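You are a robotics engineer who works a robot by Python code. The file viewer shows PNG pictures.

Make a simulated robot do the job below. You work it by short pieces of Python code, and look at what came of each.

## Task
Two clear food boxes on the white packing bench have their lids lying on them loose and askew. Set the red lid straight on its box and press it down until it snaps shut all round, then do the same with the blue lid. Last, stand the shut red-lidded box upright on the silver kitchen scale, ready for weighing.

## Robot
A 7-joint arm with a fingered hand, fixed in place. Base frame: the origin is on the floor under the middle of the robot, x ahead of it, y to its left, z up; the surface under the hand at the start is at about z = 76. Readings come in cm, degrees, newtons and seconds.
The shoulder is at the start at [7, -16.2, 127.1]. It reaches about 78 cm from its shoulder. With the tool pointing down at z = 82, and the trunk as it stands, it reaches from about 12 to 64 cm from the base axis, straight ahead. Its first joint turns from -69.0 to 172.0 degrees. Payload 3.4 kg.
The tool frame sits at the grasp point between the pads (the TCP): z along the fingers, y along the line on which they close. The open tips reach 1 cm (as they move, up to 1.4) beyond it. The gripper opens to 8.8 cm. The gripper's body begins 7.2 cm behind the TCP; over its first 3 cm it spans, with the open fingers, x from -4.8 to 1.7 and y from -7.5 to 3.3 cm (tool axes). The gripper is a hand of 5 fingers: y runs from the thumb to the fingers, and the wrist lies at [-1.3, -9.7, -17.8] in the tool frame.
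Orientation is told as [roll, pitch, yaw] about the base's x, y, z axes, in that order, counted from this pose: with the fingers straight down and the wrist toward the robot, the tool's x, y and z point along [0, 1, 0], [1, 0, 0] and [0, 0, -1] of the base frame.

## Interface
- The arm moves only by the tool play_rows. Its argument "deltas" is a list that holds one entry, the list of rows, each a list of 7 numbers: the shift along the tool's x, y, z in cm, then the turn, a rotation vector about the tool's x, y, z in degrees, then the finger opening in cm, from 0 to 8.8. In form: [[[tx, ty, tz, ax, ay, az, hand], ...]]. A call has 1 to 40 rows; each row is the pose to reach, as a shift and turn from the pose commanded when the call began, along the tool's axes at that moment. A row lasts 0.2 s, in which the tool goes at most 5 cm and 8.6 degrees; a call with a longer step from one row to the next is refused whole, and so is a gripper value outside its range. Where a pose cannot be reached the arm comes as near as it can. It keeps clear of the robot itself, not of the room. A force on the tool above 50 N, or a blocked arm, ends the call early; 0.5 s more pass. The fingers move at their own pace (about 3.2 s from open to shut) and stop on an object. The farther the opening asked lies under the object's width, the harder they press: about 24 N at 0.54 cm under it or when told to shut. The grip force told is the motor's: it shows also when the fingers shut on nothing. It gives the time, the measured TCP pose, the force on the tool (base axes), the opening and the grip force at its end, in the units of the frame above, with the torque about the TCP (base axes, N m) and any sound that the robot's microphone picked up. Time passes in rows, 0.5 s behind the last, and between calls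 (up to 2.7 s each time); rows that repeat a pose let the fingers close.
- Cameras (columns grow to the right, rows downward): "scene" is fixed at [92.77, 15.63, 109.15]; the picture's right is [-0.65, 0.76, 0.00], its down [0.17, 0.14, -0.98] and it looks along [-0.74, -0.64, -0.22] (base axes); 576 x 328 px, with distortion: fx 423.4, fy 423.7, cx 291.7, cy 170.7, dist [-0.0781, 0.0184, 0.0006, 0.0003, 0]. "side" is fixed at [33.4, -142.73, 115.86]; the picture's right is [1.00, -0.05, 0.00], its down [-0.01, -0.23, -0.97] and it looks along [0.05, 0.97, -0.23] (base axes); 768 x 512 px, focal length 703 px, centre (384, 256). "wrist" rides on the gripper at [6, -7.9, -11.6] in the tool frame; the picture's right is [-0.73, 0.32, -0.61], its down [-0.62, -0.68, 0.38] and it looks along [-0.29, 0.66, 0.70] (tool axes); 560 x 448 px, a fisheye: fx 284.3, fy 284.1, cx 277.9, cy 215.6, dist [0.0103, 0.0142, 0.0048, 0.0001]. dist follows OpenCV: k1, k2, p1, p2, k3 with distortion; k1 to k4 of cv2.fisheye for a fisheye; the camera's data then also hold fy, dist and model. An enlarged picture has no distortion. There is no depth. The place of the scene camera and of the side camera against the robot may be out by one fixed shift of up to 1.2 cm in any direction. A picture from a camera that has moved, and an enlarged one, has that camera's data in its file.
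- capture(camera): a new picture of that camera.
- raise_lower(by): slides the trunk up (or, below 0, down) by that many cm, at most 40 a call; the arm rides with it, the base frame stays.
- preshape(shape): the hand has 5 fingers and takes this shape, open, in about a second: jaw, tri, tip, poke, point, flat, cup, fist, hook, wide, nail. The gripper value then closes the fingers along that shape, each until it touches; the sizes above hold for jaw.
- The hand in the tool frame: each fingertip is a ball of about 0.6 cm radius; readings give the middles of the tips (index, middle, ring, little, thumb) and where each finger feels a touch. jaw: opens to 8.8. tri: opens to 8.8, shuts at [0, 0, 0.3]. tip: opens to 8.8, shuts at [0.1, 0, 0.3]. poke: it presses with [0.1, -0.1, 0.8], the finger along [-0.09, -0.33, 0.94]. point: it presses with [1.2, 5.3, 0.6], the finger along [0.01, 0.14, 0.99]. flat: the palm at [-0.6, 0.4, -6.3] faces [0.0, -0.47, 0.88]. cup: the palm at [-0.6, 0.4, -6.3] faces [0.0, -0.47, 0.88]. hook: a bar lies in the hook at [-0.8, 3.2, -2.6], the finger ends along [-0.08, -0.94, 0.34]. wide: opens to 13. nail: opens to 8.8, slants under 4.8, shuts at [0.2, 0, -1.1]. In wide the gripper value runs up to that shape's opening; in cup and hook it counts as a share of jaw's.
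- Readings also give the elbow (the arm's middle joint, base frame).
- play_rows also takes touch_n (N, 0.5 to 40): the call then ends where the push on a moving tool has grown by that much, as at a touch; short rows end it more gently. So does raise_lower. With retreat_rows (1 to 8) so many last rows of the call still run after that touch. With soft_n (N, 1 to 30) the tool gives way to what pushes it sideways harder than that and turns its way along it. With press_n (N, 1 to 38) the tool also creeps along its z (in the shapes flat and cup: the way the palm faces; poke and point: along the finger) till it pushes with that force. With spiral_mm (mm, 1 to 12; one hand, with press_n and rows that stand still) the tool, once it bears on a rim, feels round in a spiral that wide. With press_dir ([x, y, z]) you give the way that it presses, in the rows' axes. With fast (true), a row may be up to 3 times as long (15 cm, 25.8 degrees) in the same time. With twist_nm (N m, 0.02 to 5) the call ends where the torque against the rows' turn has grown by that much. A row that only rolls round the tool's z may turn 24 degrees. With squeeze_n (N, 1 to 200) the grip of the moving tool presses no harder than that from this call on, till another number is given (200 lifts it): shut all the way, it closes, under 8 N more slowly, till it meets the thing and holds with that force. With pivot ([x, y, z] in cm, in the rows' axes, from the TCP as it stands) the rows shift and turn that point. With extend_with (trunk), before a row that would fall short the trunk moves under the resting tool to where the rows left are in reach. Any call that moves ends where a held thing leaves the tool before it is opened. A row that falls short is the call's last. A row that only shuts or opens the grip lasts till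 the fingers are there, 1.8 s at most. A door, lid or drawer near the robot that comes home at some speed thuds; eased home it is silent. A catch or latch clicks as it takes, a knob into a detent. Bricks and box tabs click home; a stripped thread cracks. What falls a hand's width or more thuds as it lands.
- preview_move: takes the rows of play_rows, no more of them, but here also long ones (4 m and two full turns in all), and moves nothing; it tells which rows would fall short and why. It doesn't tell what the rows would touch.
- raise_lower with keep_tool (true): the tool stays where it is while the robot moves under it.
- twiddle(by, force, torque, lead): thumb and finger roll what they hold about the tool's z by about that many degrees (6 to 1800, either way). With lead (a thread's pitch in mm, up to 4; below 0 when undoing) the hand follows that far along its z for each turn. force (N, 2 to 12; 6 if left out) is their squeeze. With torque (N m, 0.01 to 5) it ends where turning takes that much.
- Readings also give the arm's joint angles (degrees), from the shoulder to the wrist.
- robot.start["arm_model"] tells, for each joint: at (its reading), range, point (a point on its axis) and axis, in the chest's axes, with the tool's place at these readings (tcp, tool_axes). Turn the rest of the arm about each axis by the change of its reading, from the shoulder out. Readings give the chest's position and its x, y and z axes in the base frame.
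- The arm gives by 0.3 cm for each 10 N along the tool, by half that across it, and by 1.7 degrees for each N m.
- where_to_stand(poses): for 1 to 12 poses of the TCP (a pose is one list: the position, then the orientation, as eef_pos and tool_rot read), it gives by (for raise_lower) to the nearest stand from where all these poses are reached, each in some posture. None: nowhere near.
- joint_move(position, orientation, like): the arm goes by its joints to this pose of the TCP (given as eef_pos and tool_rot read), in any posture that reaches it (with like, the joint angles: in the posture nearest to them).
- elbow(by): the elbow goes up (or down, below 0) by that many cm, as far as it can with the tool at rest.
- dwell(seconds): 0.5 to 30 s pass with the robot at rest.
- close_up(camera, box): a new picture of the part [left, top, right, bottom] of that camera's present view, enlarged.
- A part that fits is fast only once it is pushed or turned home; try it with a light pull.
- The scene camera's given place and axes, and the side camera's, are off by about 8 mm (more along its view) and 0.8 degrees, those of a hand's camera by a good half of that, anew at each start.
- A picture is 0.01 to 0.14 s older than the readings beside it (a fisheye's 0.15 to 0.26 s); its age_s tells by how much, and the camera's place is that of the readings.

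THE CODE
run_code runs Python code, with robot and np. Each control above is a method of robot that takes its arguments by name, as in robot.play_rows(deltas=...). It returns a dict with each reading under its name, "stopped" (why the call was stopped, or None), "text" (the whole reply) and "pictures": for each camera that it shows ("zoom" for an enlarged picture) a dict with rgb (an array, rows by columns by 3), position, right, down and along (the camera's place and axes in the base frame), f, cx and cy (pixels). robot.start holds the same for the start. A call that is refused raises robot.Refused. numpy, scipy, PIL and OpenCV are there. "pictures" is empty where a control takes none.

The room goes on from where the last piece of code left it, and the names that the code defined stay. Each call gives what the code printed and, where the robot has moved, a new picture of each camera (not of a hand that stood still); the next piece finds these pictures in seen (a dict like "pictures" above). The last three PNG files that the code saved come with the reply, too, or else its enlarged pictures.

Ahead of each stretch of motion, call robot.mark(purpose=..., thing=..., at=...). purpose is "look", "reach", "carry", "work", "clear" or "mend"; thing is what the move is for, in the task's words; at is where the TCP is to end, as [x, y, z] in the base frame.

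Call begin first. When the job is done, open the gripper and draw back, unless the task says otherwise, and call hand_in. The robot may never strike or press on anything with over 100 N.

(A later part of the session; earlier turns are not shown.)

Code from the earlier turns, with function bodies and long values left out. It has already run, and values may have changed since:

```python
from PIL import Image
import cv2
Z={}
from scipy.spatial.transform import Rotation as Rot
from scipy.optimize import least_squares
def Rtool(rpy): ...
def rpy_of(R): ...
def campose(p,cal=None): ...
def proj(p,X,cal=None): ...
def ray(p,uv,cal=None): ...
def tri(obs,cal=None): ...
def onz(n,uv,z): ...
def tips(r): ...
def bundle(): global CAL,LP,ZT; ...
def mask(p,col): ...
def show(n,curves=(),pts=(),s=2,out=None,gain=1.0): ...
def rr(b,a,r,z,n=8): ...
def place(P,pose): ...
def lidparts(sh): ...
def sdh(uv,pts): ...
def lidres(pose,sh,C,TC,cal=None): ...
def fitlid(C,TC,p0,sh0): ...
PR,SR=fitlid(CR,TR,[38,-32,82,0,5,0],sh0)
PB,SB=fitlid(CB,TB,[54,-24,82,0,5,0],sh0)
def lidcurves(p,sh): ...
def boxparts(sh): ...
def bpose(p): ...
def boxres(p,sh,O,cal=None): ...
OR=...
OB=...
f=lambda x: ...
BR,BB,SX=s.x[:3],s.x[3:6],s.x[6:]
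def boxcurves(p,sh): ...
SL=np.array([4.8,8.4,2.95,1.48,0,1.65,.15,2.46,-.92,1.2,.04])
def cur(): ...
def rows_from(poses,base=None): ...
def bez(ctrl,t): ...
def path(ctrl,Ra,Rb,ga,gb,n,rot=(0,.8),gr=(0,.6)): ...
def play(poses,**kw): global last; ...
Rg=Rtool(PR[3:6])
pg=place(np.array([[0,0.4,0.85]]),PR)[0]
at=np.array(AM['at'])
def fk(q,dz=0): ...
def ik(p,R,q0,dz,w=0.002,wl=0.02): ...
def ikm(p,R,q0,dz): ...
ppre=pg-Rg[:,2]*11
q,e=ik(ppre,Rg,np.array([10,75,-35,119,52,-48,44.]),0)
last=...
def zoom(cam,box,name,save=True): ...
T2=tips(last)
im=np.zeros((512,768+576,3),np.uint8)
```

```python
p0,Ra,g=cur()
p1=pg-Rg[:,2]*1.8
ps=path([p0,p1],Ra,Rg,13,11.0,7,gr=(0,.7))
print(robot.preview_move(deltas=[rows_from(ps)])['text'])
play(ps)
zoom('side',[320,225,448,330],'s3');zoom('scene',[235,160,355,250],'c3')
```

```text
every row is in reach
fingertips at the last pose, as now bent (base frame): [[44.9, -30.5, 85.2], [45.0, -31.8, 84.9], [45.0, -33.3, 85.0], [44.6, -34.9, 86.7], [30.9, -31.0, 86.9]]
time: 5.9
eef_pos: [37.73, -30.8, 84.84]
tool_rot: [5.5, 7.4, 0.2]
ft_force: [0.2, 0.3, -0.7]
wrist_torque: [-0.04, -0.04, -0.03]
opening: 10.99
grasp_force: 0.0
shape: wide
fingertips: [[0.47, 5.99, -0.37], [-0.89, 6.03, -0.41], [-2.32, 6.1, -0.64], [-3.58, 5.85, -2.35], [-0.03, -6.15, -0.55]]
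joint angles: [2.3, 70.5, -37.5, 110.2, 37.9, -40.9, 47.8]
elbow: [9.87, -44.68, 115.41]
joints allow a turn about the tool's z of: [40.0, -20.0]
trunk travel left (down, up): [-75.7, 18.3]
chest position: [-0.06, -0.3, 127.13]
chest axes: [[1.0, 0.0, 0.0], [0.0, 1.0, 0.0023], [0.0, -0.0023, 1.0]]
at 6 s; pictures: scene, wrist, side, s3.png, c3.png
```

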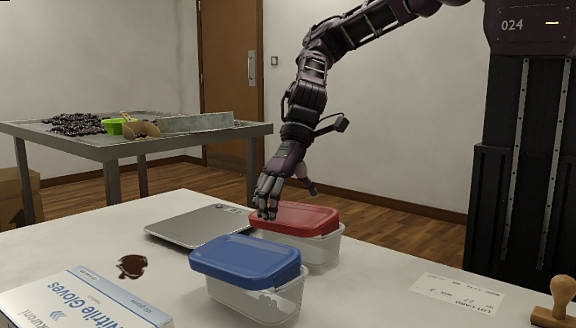

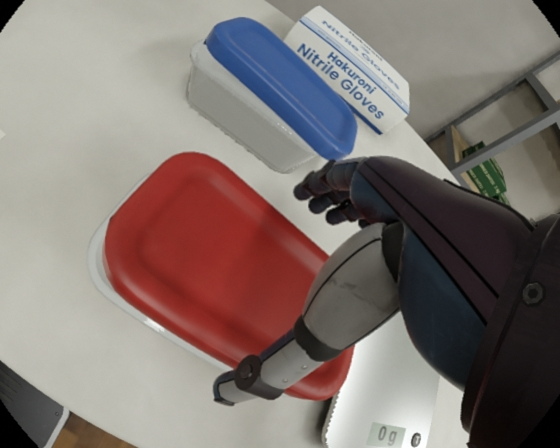

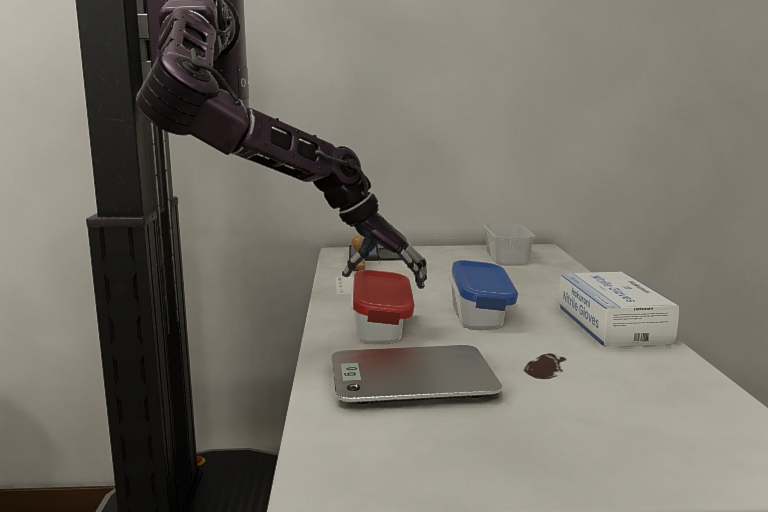

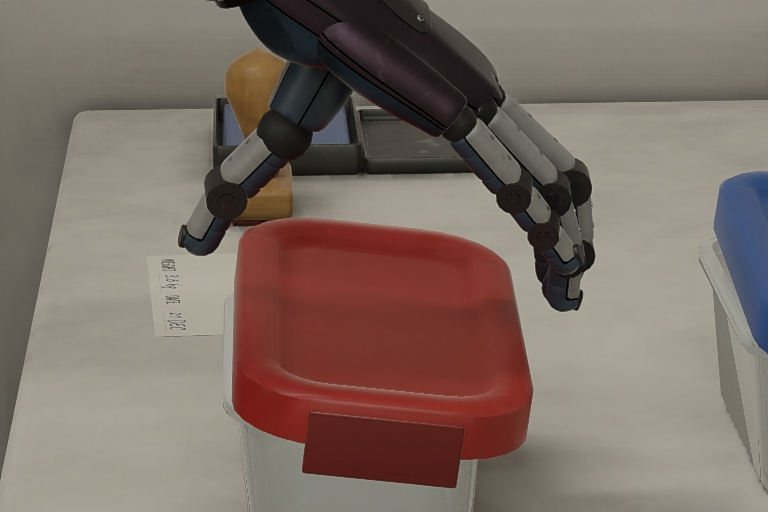

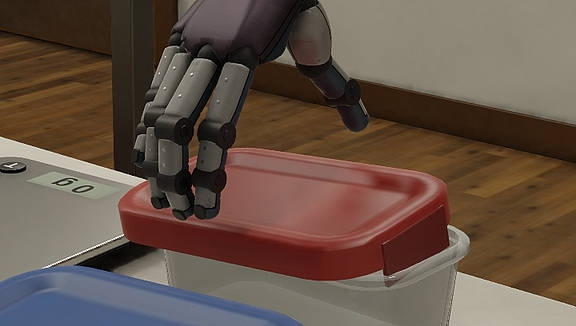

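```python
T3=tips(last)
zoom('wrist',[70,130,370,410],'w3_red',0);zoom('wrist',[275,0,420,140],'w3_glove',0);zoom('wrist',[345,400,440,448],'w3_disp',0)
im=np.zeros((700,1700,3),np.uint8);im[:,:1000]=show('s3',pts=proj(Z['s3'],T3),s=2)[100:800,300:1300];im[:652,1000:]=show('c3',pts=proj(Z['c3'],T3),s=2)[:,200:900]
Image.fromarray(im).save('a.png')
print(proj(Z['s3'],T3),proj(Z['c3'],T3))
Image.fromarray(np.hstack([show('w3_glove',pts=proj(Z['w3_glove'],np.array([LP['g%d'%i] for i in range(1,9)])),s=1),show('w3_disp',s=1)])).save('b.png')
print(proj(Z['w3_glove'],np.array([LP['g%d'%i] for i in range(1,9)])));print(proj(Z['w3_disp'],np.array([LP[k] for k in ['T','d1','d2','d3','d4']]))+[560,0])
show('w3_red',lidcurves(PR,SL)[:3]+boxcurves(BR,SX)[3:],pts=proj(Z['w3_red'],T3),s=2,out='c.png');
```

```text
[[554.01 278.2 ]
 [558.68 291.6 ]
 [565.33 300.87]
 [568.49 265.74]
 [200.4  240.89]] [[207.61 213.25]
 [186.18 208.97]
 [163.12 201.16]
 [142.3  163.14]
 [355.41 122.26]]
[[422.76 446.19]
 [117.78 142.29]
 [372.97 409.32]
 [287.3  294.4 ]
 [192.31 231.09]
 [320.28 538.88]
 [430.98 363.19]
 [172.17  92.91]]
[[963.11 395.24]
 [886.14 293.6 ]
 [882.   434.94]
 [694.39 365.53]
 [707.32 212.35]]
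at 6 s; pictures: a.png, b.png, c.png
```

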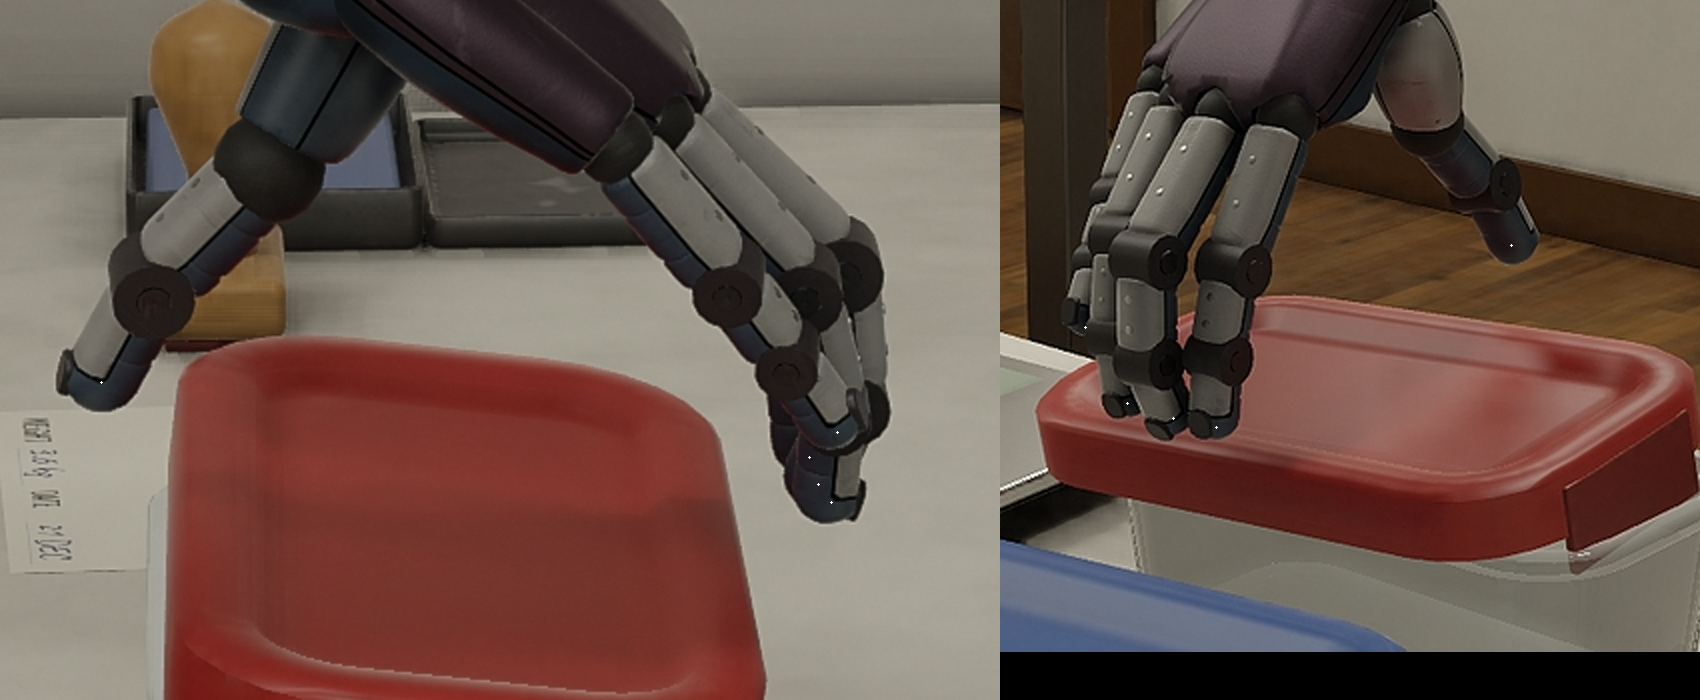

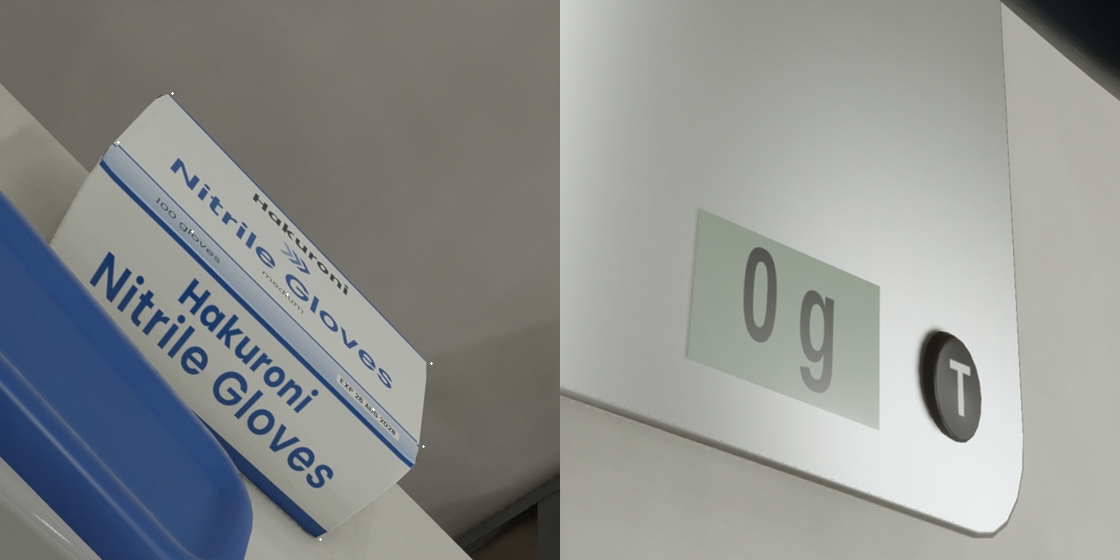

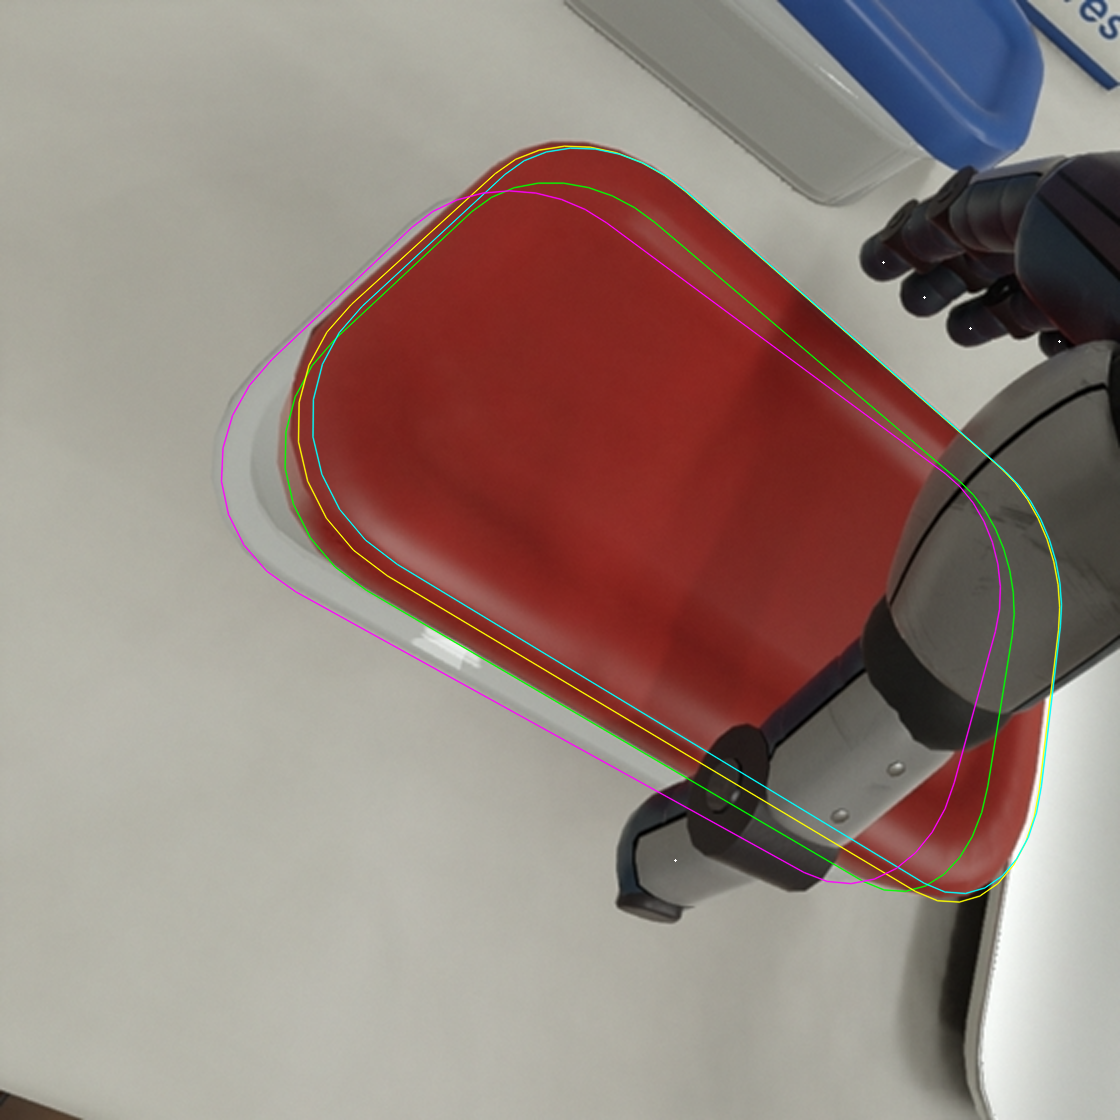

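```python
p0,Ra,g=cur()
pg2=place(np.array([[-0.1,0.4,0.62]]),PR)[0]
ps=path([p0,pg2],Ra,Ra,11,11,3)+[(pg2,Ra,8.6)]*2
play(ps,squeeze_n=8)
zoom('side',[320,240,448,345],'s4');zoom('scene',[235,170,355,260],'c4');
```

```text
time: 8.0
eef_pos: [37.72, -30.61, 82.91]
tool_rot: [5.5, 6.9, 0.1]
ft_force: [0.4, -1.5, 4.8]
mean force: [0.36, -0.74, 3.53]
wrist_torque: [0.01, -0.19, -0.02]
opening: 9.25
grasp_force: 6.5
shape: wide
fingertips: [[0.56, 5.41, 0.01], [-0.89, 5.09, 0.2], [-2.41, 5.18, 0.0], [-3.59, 4.22, -1.36], [0.01, -5.67, -0.23]]
touch: [[0.59, 4.63, -0.72], [-0.82, 4.54, 0.14], [-2.36, 4.68, -0.28], -, [-0.05, -5.09, -0.81]]
joint angles: [1.4, 67.8, -38.0, 107.3, 35.4, -39.0, 47.4]
elbow: [9.4, -43.98, 113.75]
joints allow a turn about the tool's z of: [50.0, -20.0]
trunk travel left (down, up): [-75.7, 18.3]
chest position: [-0.1, -0.26, 127.13]
chest axes: [[1.0, 0.0, 0.0004], [0.0, 1.0, 0.002], [-0.0004, -0.002, 1.0]]
at 8 s; pictures: scene, wrist, side, s4.png, c4.png
```

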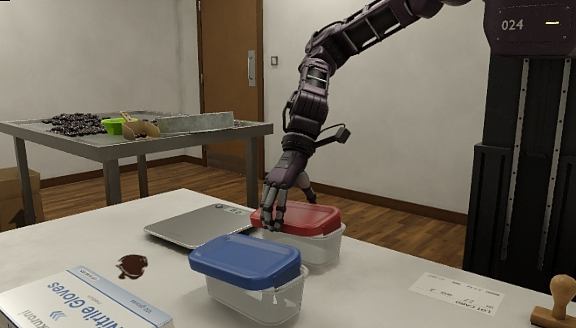

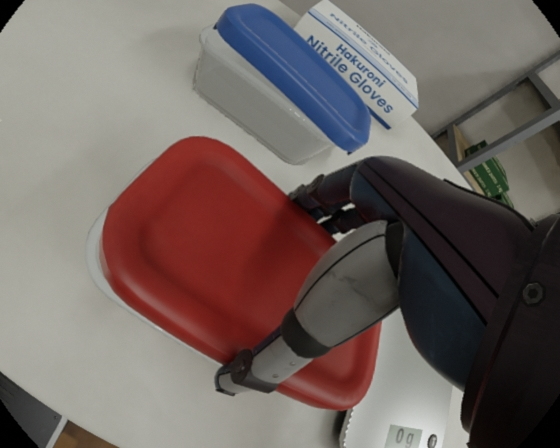

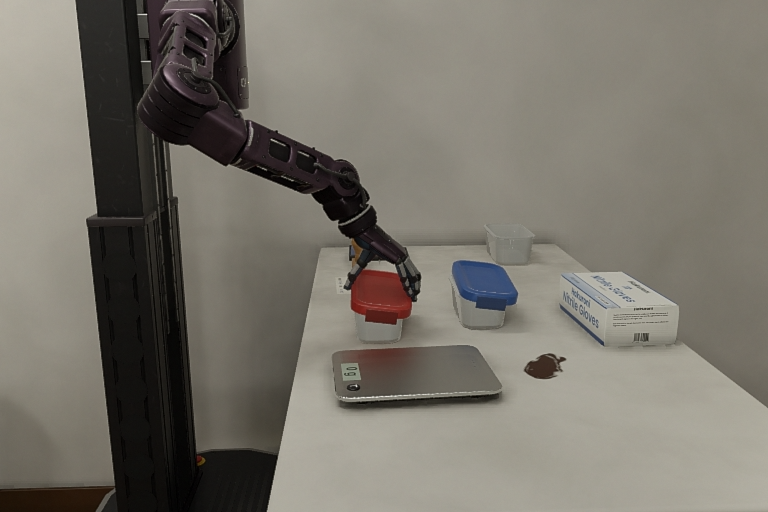

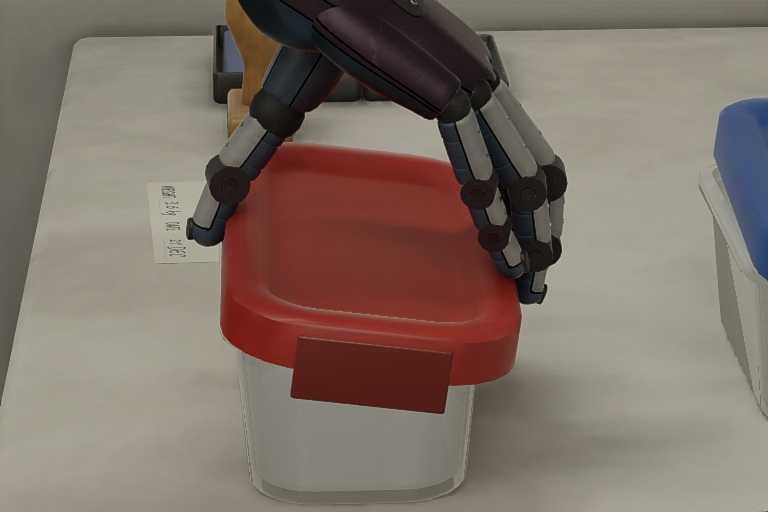

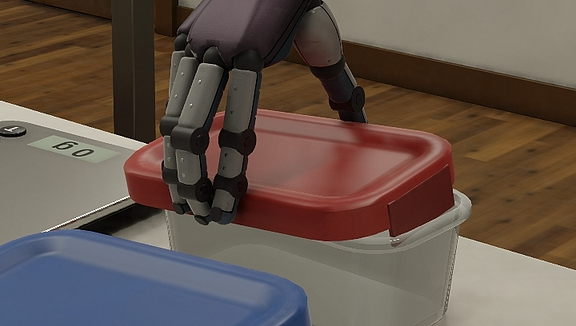

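```python
def mask2(p,col):
    im=cv2.GaussianBlur(p['rgb'],(3,3),0).astype(float)
    r,g,b=im[...,0],im[...,1],im[...,2]
    if col=='red': m=((r-g)/(r+g+10)>0.17)&((g-b)<0.35*(r-g))
    else: m=((b-r)/(b+r+10)>0.11)&(b>38)
    m=cv2.morphologyEx(m.astype(np.uint8),cv2.MORPH_CLOSE,np.ones((3,3)))
    m=cv2.morphologyEx(m,cv2.MORPH_OPEN,np.ones((5,5)))
    cs,_=cv2.findContours(m,cv2.RETR_EXTERNAL,cv2.CHAIN_APPROX_NONE)
    c=np.vstack([c[:,0,:] for c in cs if cv2.contourArea(c)>1200]).astype(float)
    H,W=m.shape
    return c[(c[:,0]>2)&(c[:,1]>2)&(c[:,0]<W-3)&(c[:,1]<H-3)]
BOX={'red':{'side':[325,255,445,350],'scene':[238,190,356,272]},'blue':{'side':[425,245,545,340],'scene':[180,222,320,328]}}
def track(tag,col,p0,wrist=True,box=None):
    b=box or BOX[col]
    ns=['s'+tag,'c'+tag]+(['w'+tag] if wrist else [])
    zoom('side',b['side'],ns[0],0);zoom('scene',b['scene'],ns[1],0)
    if wrist: zoom('wrist',[70,115,390,420],ns[2],0)
    C={n:mask2(Z[n],col)[::5] for n in ns[:2]}
    p=np.array(p0,float)
    for fs in [6,3,1]:
        s=least_squares(lambda x:lidres(x,SL,C,[]),p,loss='cauchy',f_scale=fs);p=s.x
    s=least_squares(lambda x:lidres(x,SL,C,[]),p,loss='arctan',f_scale=1.5);p=s.x
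    print('lid',p,'inliers',(abs(s.fun)<1.5).mean().round(2))
    return p,ns
def overlay(ns,p,B):
    for n,o in zip(ns,'abc'):
        cv=lidcurves(p,SL); bc=boxcurves(B,SX) if B is not None else []
        show(n,[cv[0],cv[2]]+([bc[0],bc[3]] if bc else [])+[cv[4 if n[0]=='s' else 3]],s=1.5 if n[0]!='c' else 2,out=o+'.png',gain=1.2)
P4,ns=track('4','red',PR);overlay(ns,P4,BR)
```

```text
lid [ 37.13 -31.04  82.22   5.56   7.81   0.4 ] inliers 0.52
at 8 s; pictures: a.png, b.png, c.png
```

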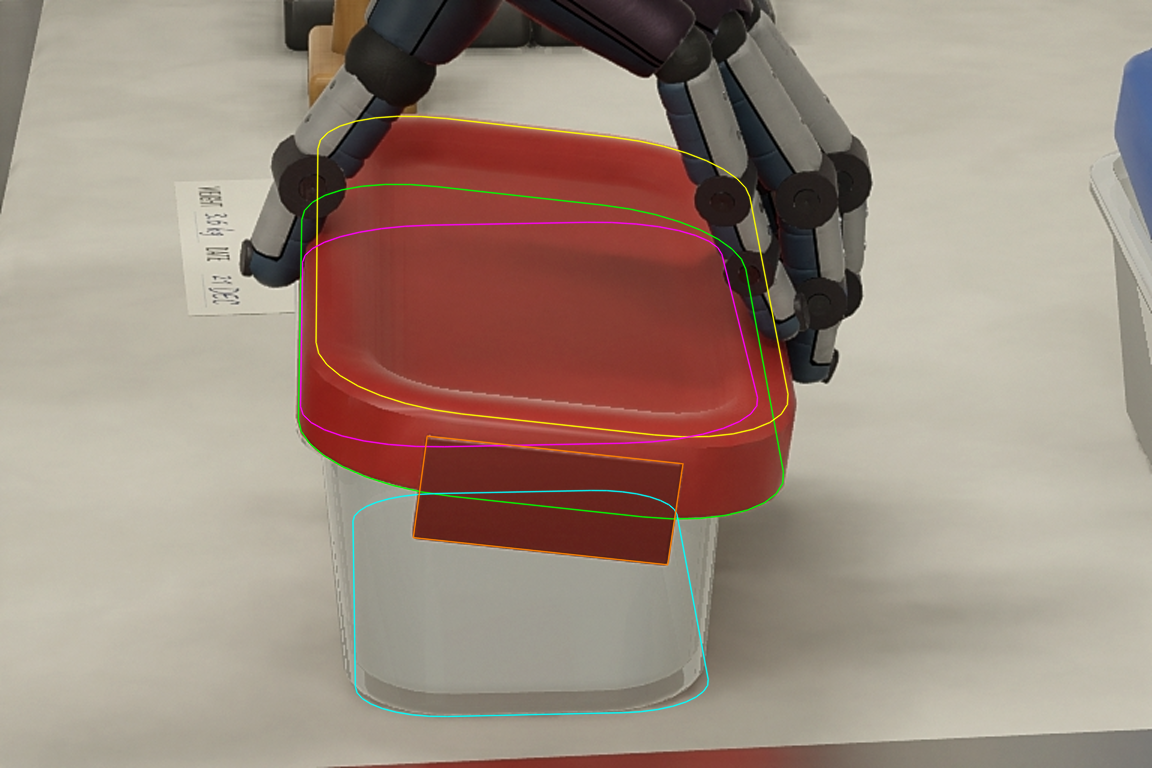

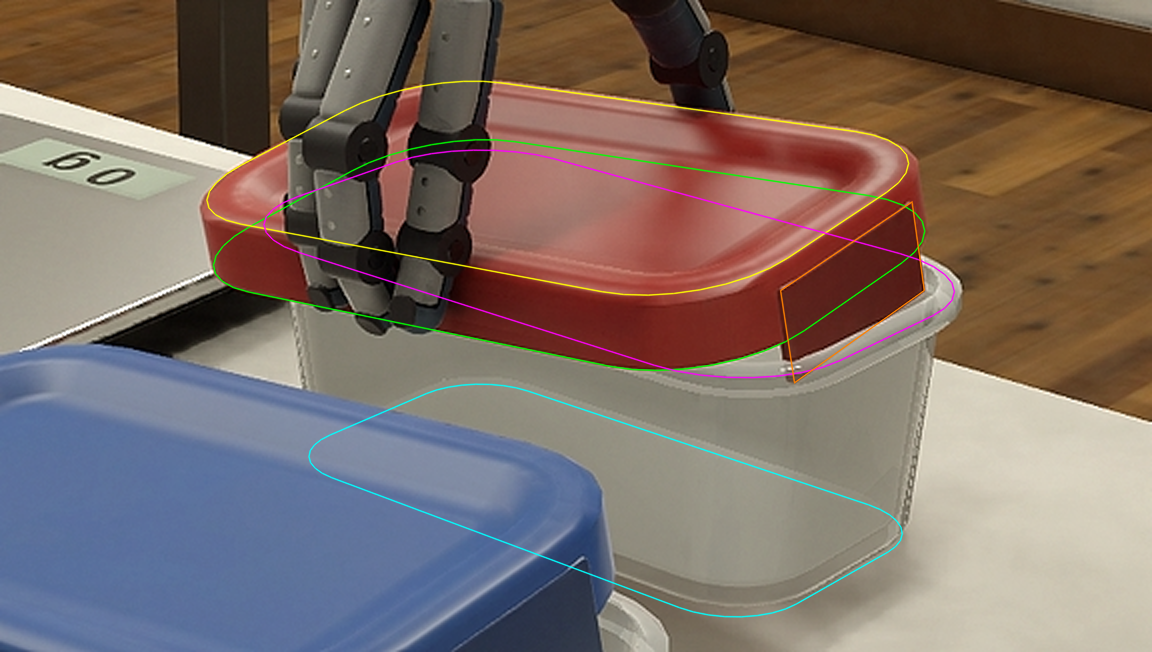

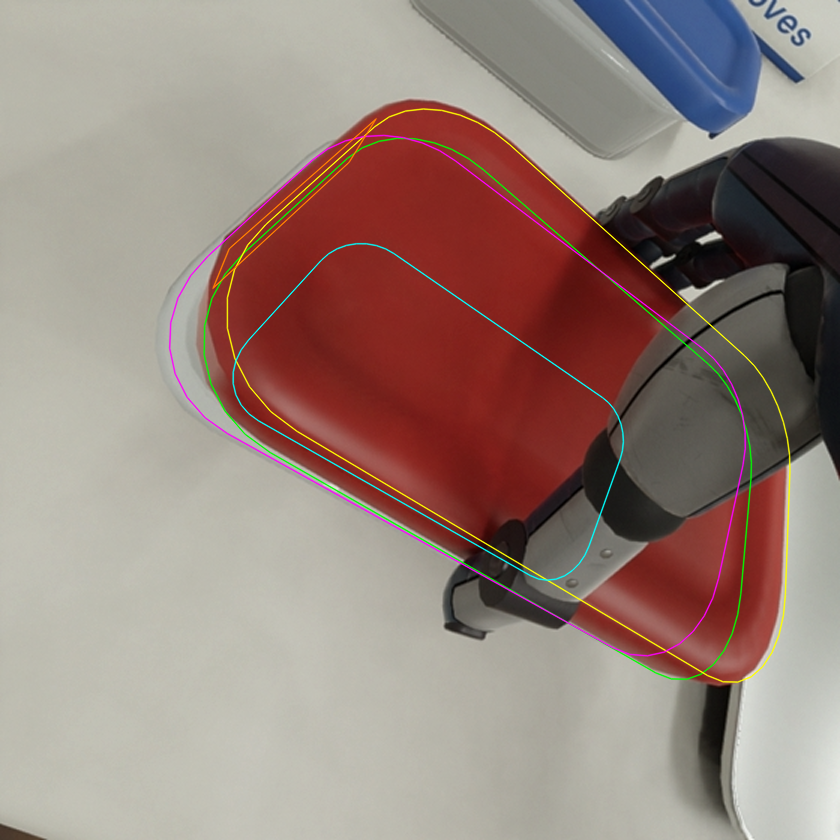

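```python
def Rp(p): return Rot.from_euler('xyz',p[3:6],degrees=True).as_matrix()
def tool_for(pl_now,pl_goal):
    p0,Ra,_=cur();D=Rp(pl_goal)@Rp(pl_now).T
    return np.array(pl_goal[:3])+D@(p0-pl_now[:3]),D@Ra
goal=np.array([36.8,-29.96,83.5,0,0,0])
p1,R1=tool_for(P4,goal);p0,Ra,_=cur()
robot.mark(purpose='carry',thing='red lid',at=[float(p1[0]),float(p1[1]),float(p1[2]-2.1)])
play(path([p0,p0+[0,0,1.7],p1],Ra,R1,8.6,8.6,6,rot=(.1,1)))
P5,ns=track('5','red',goal);overlay(ns,P5,[36.8,-29.96,0])
```

```text
time: 9.8
eef_pos: [37.25, -29.58, 84.04]
tool_rot: [0.1, -0.8, -0.2]
ft_force: [0.1, -0.8, -0.1]
wrist_torque: [-0.01, -0.01, 0.0]
opening: 9.03
grasp_force: 7.7
shape: wide
fingertips: [[0.48, 5.2, 0.08], [-0.89, 5.09, 0.2], [-2.31, 5.07, -0.02], [-3.63, 4.49, -1.55], [0.01, -5.65, -0.12]]
touch: [[0.51, 4.68, -0.25], [-0.83, 4.73, 0.23], [-2.34, 4.68, -0.2], -, [0.02, -5.12, -0.65]]
joint angles: [-7.6, 66.0, -31.8, 115.4, 14.4, -43.4, 59.1]
elbow: [7.49, -43.75, 112.79]
joints allow a turn about the tool's z of: [40.0, -30.0]
trunk travel left (down, up): [-75.7, 18.3]
chest position: [-0.08, -0.29, 127.13]
chest axes: [[1.0, 0.0, 0.0002], [0.0, 1.0, 0.0022], [-0.0002, -0.0022, 1.0]]
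lid [ 36.87 -30.31  83.21  -6.09   1.67  -0.61] inliers 0.56
at 10 s; pictures: scene, wrist, side, a.png, b.png, c.png
```

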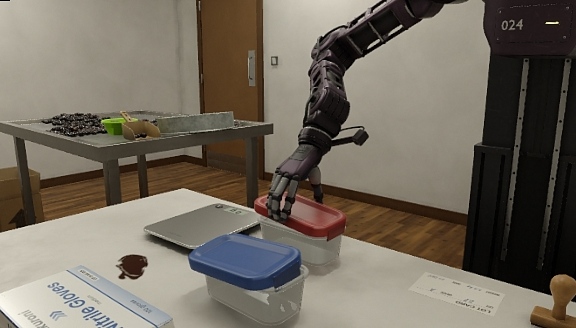

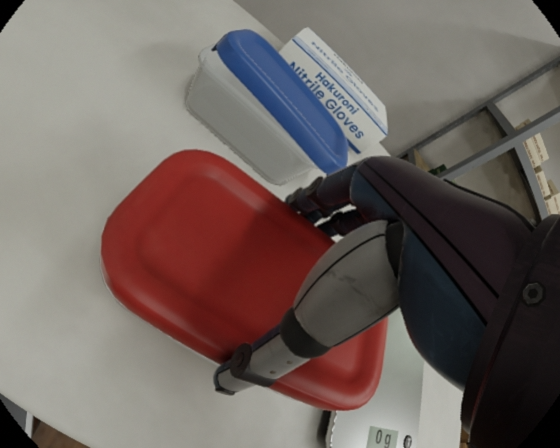

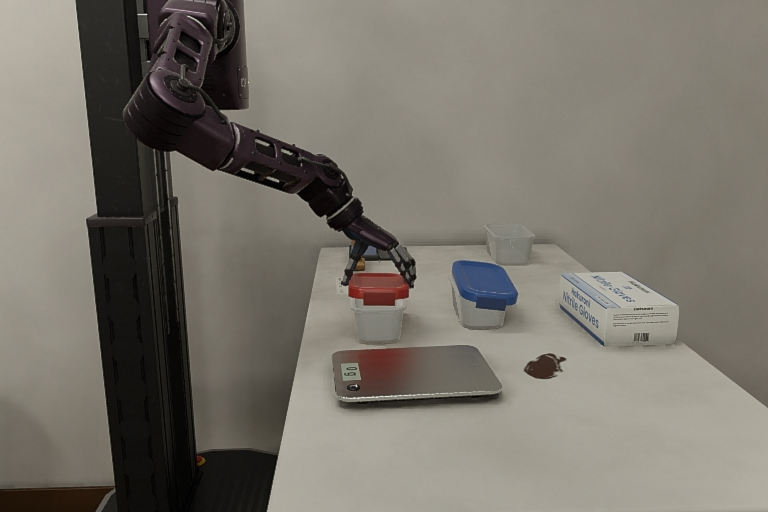

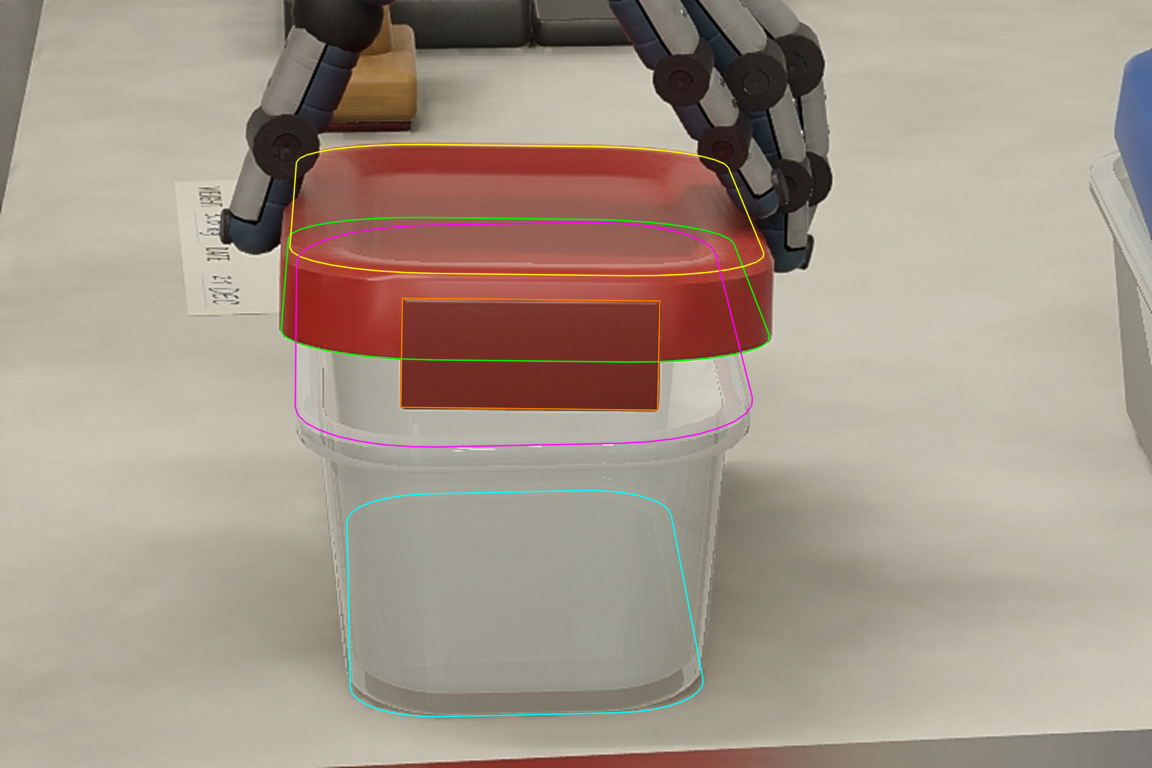

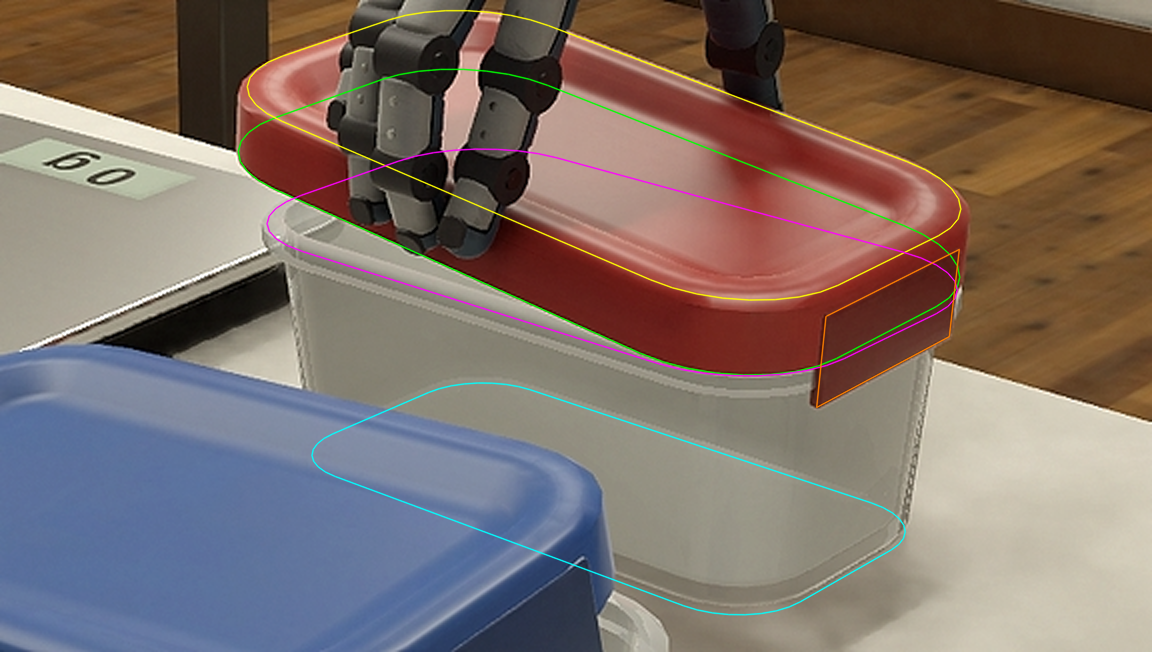

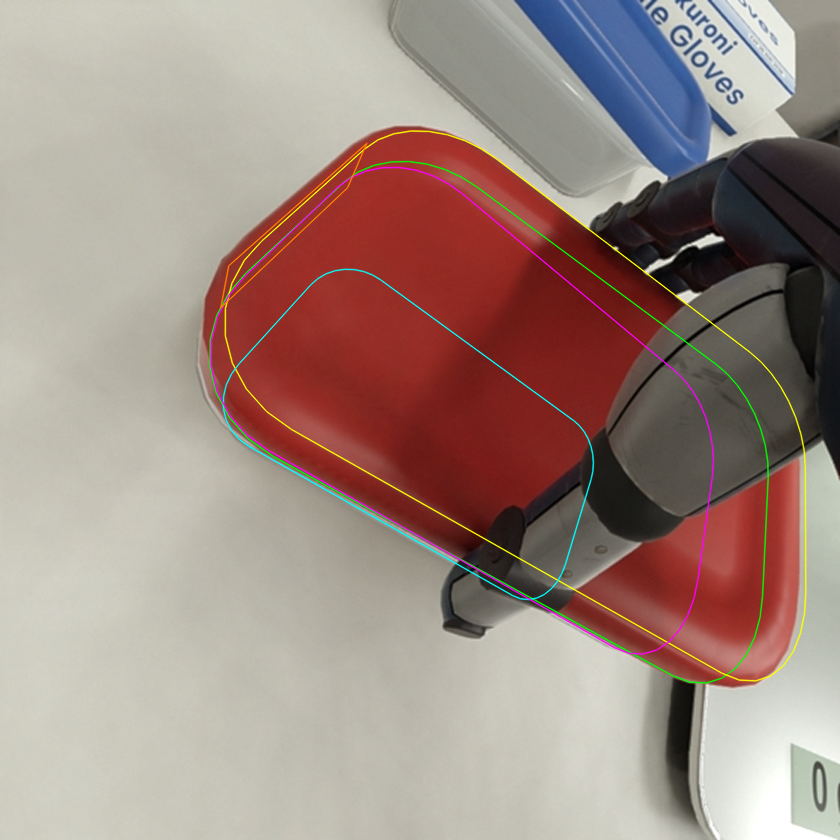

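```python
a=show('s5',s=3,gain=1.3)[600:1500,540:1600];Image.fromarray(a).save('a.png')
a=show('c5',s=3,gain=1.3)[200:978,330:1530];Image.fromarray(a).save('b.png')
```

```text
at 10 s; pictures: a.png, b.png
```

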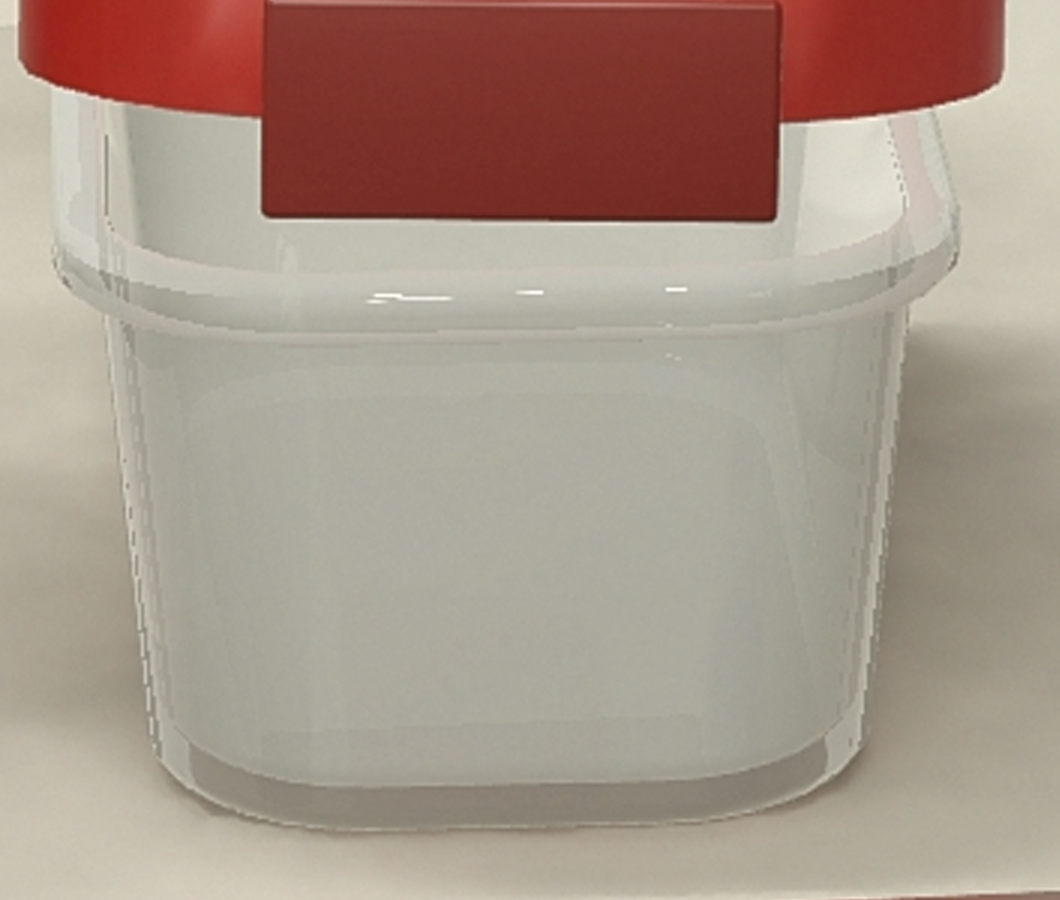

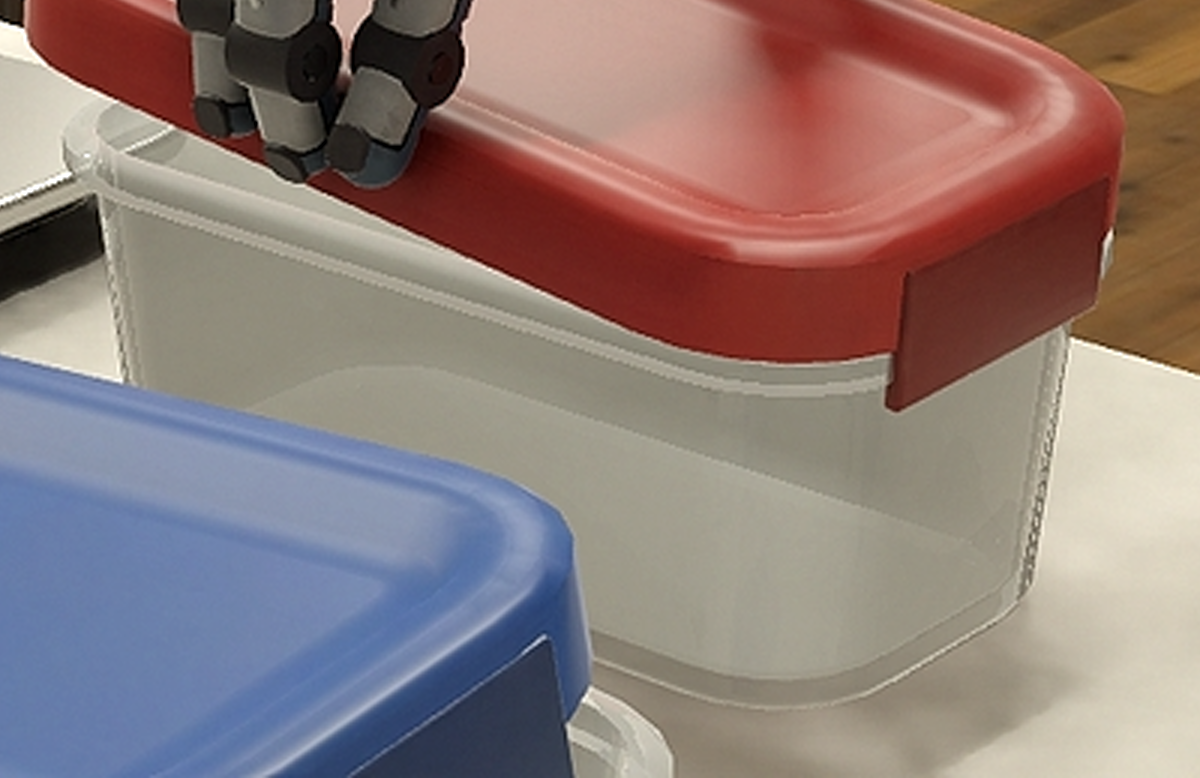

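```python
fs=lambda P:[((x+540+.5)/3-.5,(y+600+.5)/3-.5) for x,y in P]
fc=lambda P:[((x+330+.5)/3-.5,(y+200+.5)/3-.5) for x,y in P]
def boxparts(sh):
    b0,a0,r0,dw,b,a,r,z0,z1=sh
    return [rr(b0,a0,r0,0),rr(b0+dw,a0+dw,r0+dw*.6,z0)],[rr(b,a,r,z0),rr(b,a,r,z1)]
O5=[('s5','r',fs([(51,110),(51,180),(51,250),(937,120),(959,205),(960,245)])),
    ('s5','w',fs([(106,330),(128,540),(150,745),(300,826),(500,829),(700,821),(868,735),(890,520),(910,320)])),
    ('c5','r',fc([(62,150),(75,118),(105,100),(1114,250)])),
    ('c4','r',[(481,146),(473,134),(464,128)]),
    ('c5','w',fc([(98,210),(110,300),(122,378),(620,672),(700,699),(780,709),(870,695),(960,647),(1030,590),(1052,460),(1070,335)]))]
o=Z['c4'];print(o['f'],Z['c5']['f'])
sh1=np.array([3.54,7.02,1.9,.57,4.53,8.05,2.7,5.5,5.85])
f=lambda x:np.r_[boxres(x[:3],x[9:],OR),boxres(x[3:6],x[9:],OB),boxres(x[6:9],x[9:],O5)*1.5,(x[9:]-sh1)/.5]
s=least_squares(f,np.r_[BR,BB,BR,sh1],loss='soft_l1')
BR,BB,B5,SX=s.x[:3],s.x[3:6],s.x[6:9],s.x[9:]
print(BR,BB,B5,SX,np.median(abs(s.fun)));print(np.sqrt(np.diag(np.linalg.inv(s.jac.T@s.jac))));print(boxres(B5,SX,O5))
```

```text
1674.2 1674.2
[ 36.9  -29.98  -0.1 ] [ 54.79 -24.06  -0.14] [ 36.69 -30.01   1.05] [3.55 7.01 1.83 0.55 4.49 8.02 2.53 5.48 5.86] 0.4472649361643069
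[0.02 0.02 0.22 0.02 0.03 0.21 0.03 0.03 0.33 0.02 0.03 0.09 0.03 0.02 0.04 0.09 0.08 0.03]
[-1.09 -0.26  0.56  0.63 -0.31 -0.07 -0.82  0.11  0.9  -1.73 -0.35 -0.8   0.15 -0.18 -0.58  0.75 -0.12 -0.04  0.18  0.1  -0.59  0.28  0.67  0.78
  0.52 -0.36 -0.68 -1.5  -0.95 -0.04  0.18  0.53  0.17]
at 10 s; pictures: none, as the robot has not moved
```

```python
goal=np.array([B5[0],B5[1],82.55,0,0,0.9])
p1,R1=tool_for(P5,goal);p0,Ra,_=cur()
play(path([p0,p1],Ra,R1,8.6,8.6,4,rot=(0,.9)))
P6,ns=track('6','red',goal);overlay(ns[:2],P6,B5)
```

```text
time: 10.7
eef_pos: [37.03, -29.43, 83.64]
tool_rot: [5.9, -2.3, 0.7]
ft_force: [0.1, -0.9, 0.1]
wrist_torque: [0.03, 0.01, 0.01]
opening: 9.01
grasp_force: 7.6
shape: wide
fingertips: [[0.48, 5.2, 0.08], [-0.94, 5.11, 0.37], [-2.31, 5.07, -0.02], [-3.63, 4.49, -1.55], [0.08, -5.6, -0.09]]
touch: [[0.54, 4.72, -0.23], [-0.92, 4.72, 0.25], [-2.37, 4.72, -0.32], -, [0.0, -5.18, -0.69]]
joint angles: [-10.6, 67.3, -30.6, 112.4, 15.9, -33.0, 60.6]
elbow: [6.92, -43.82, 113.68]
joints allow a turn about the tool's z of: [50.0, -20.0]
trunk travel left (down, up): [-75.7, 18.3]
chest position: [-0.08, -0.31, 127.13]
chest axes: [[1.0, 0.0, 0.0001], [0.0, 1.0, 0.0023], [-0.0001, -0.0023, 1.0]]
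lid [ 36.69 -30.04  82.59  -2.32   0.36   0.89] inliers 0.55
at 11 s; pictures: scene, wrist, side, a.png, b.png
```

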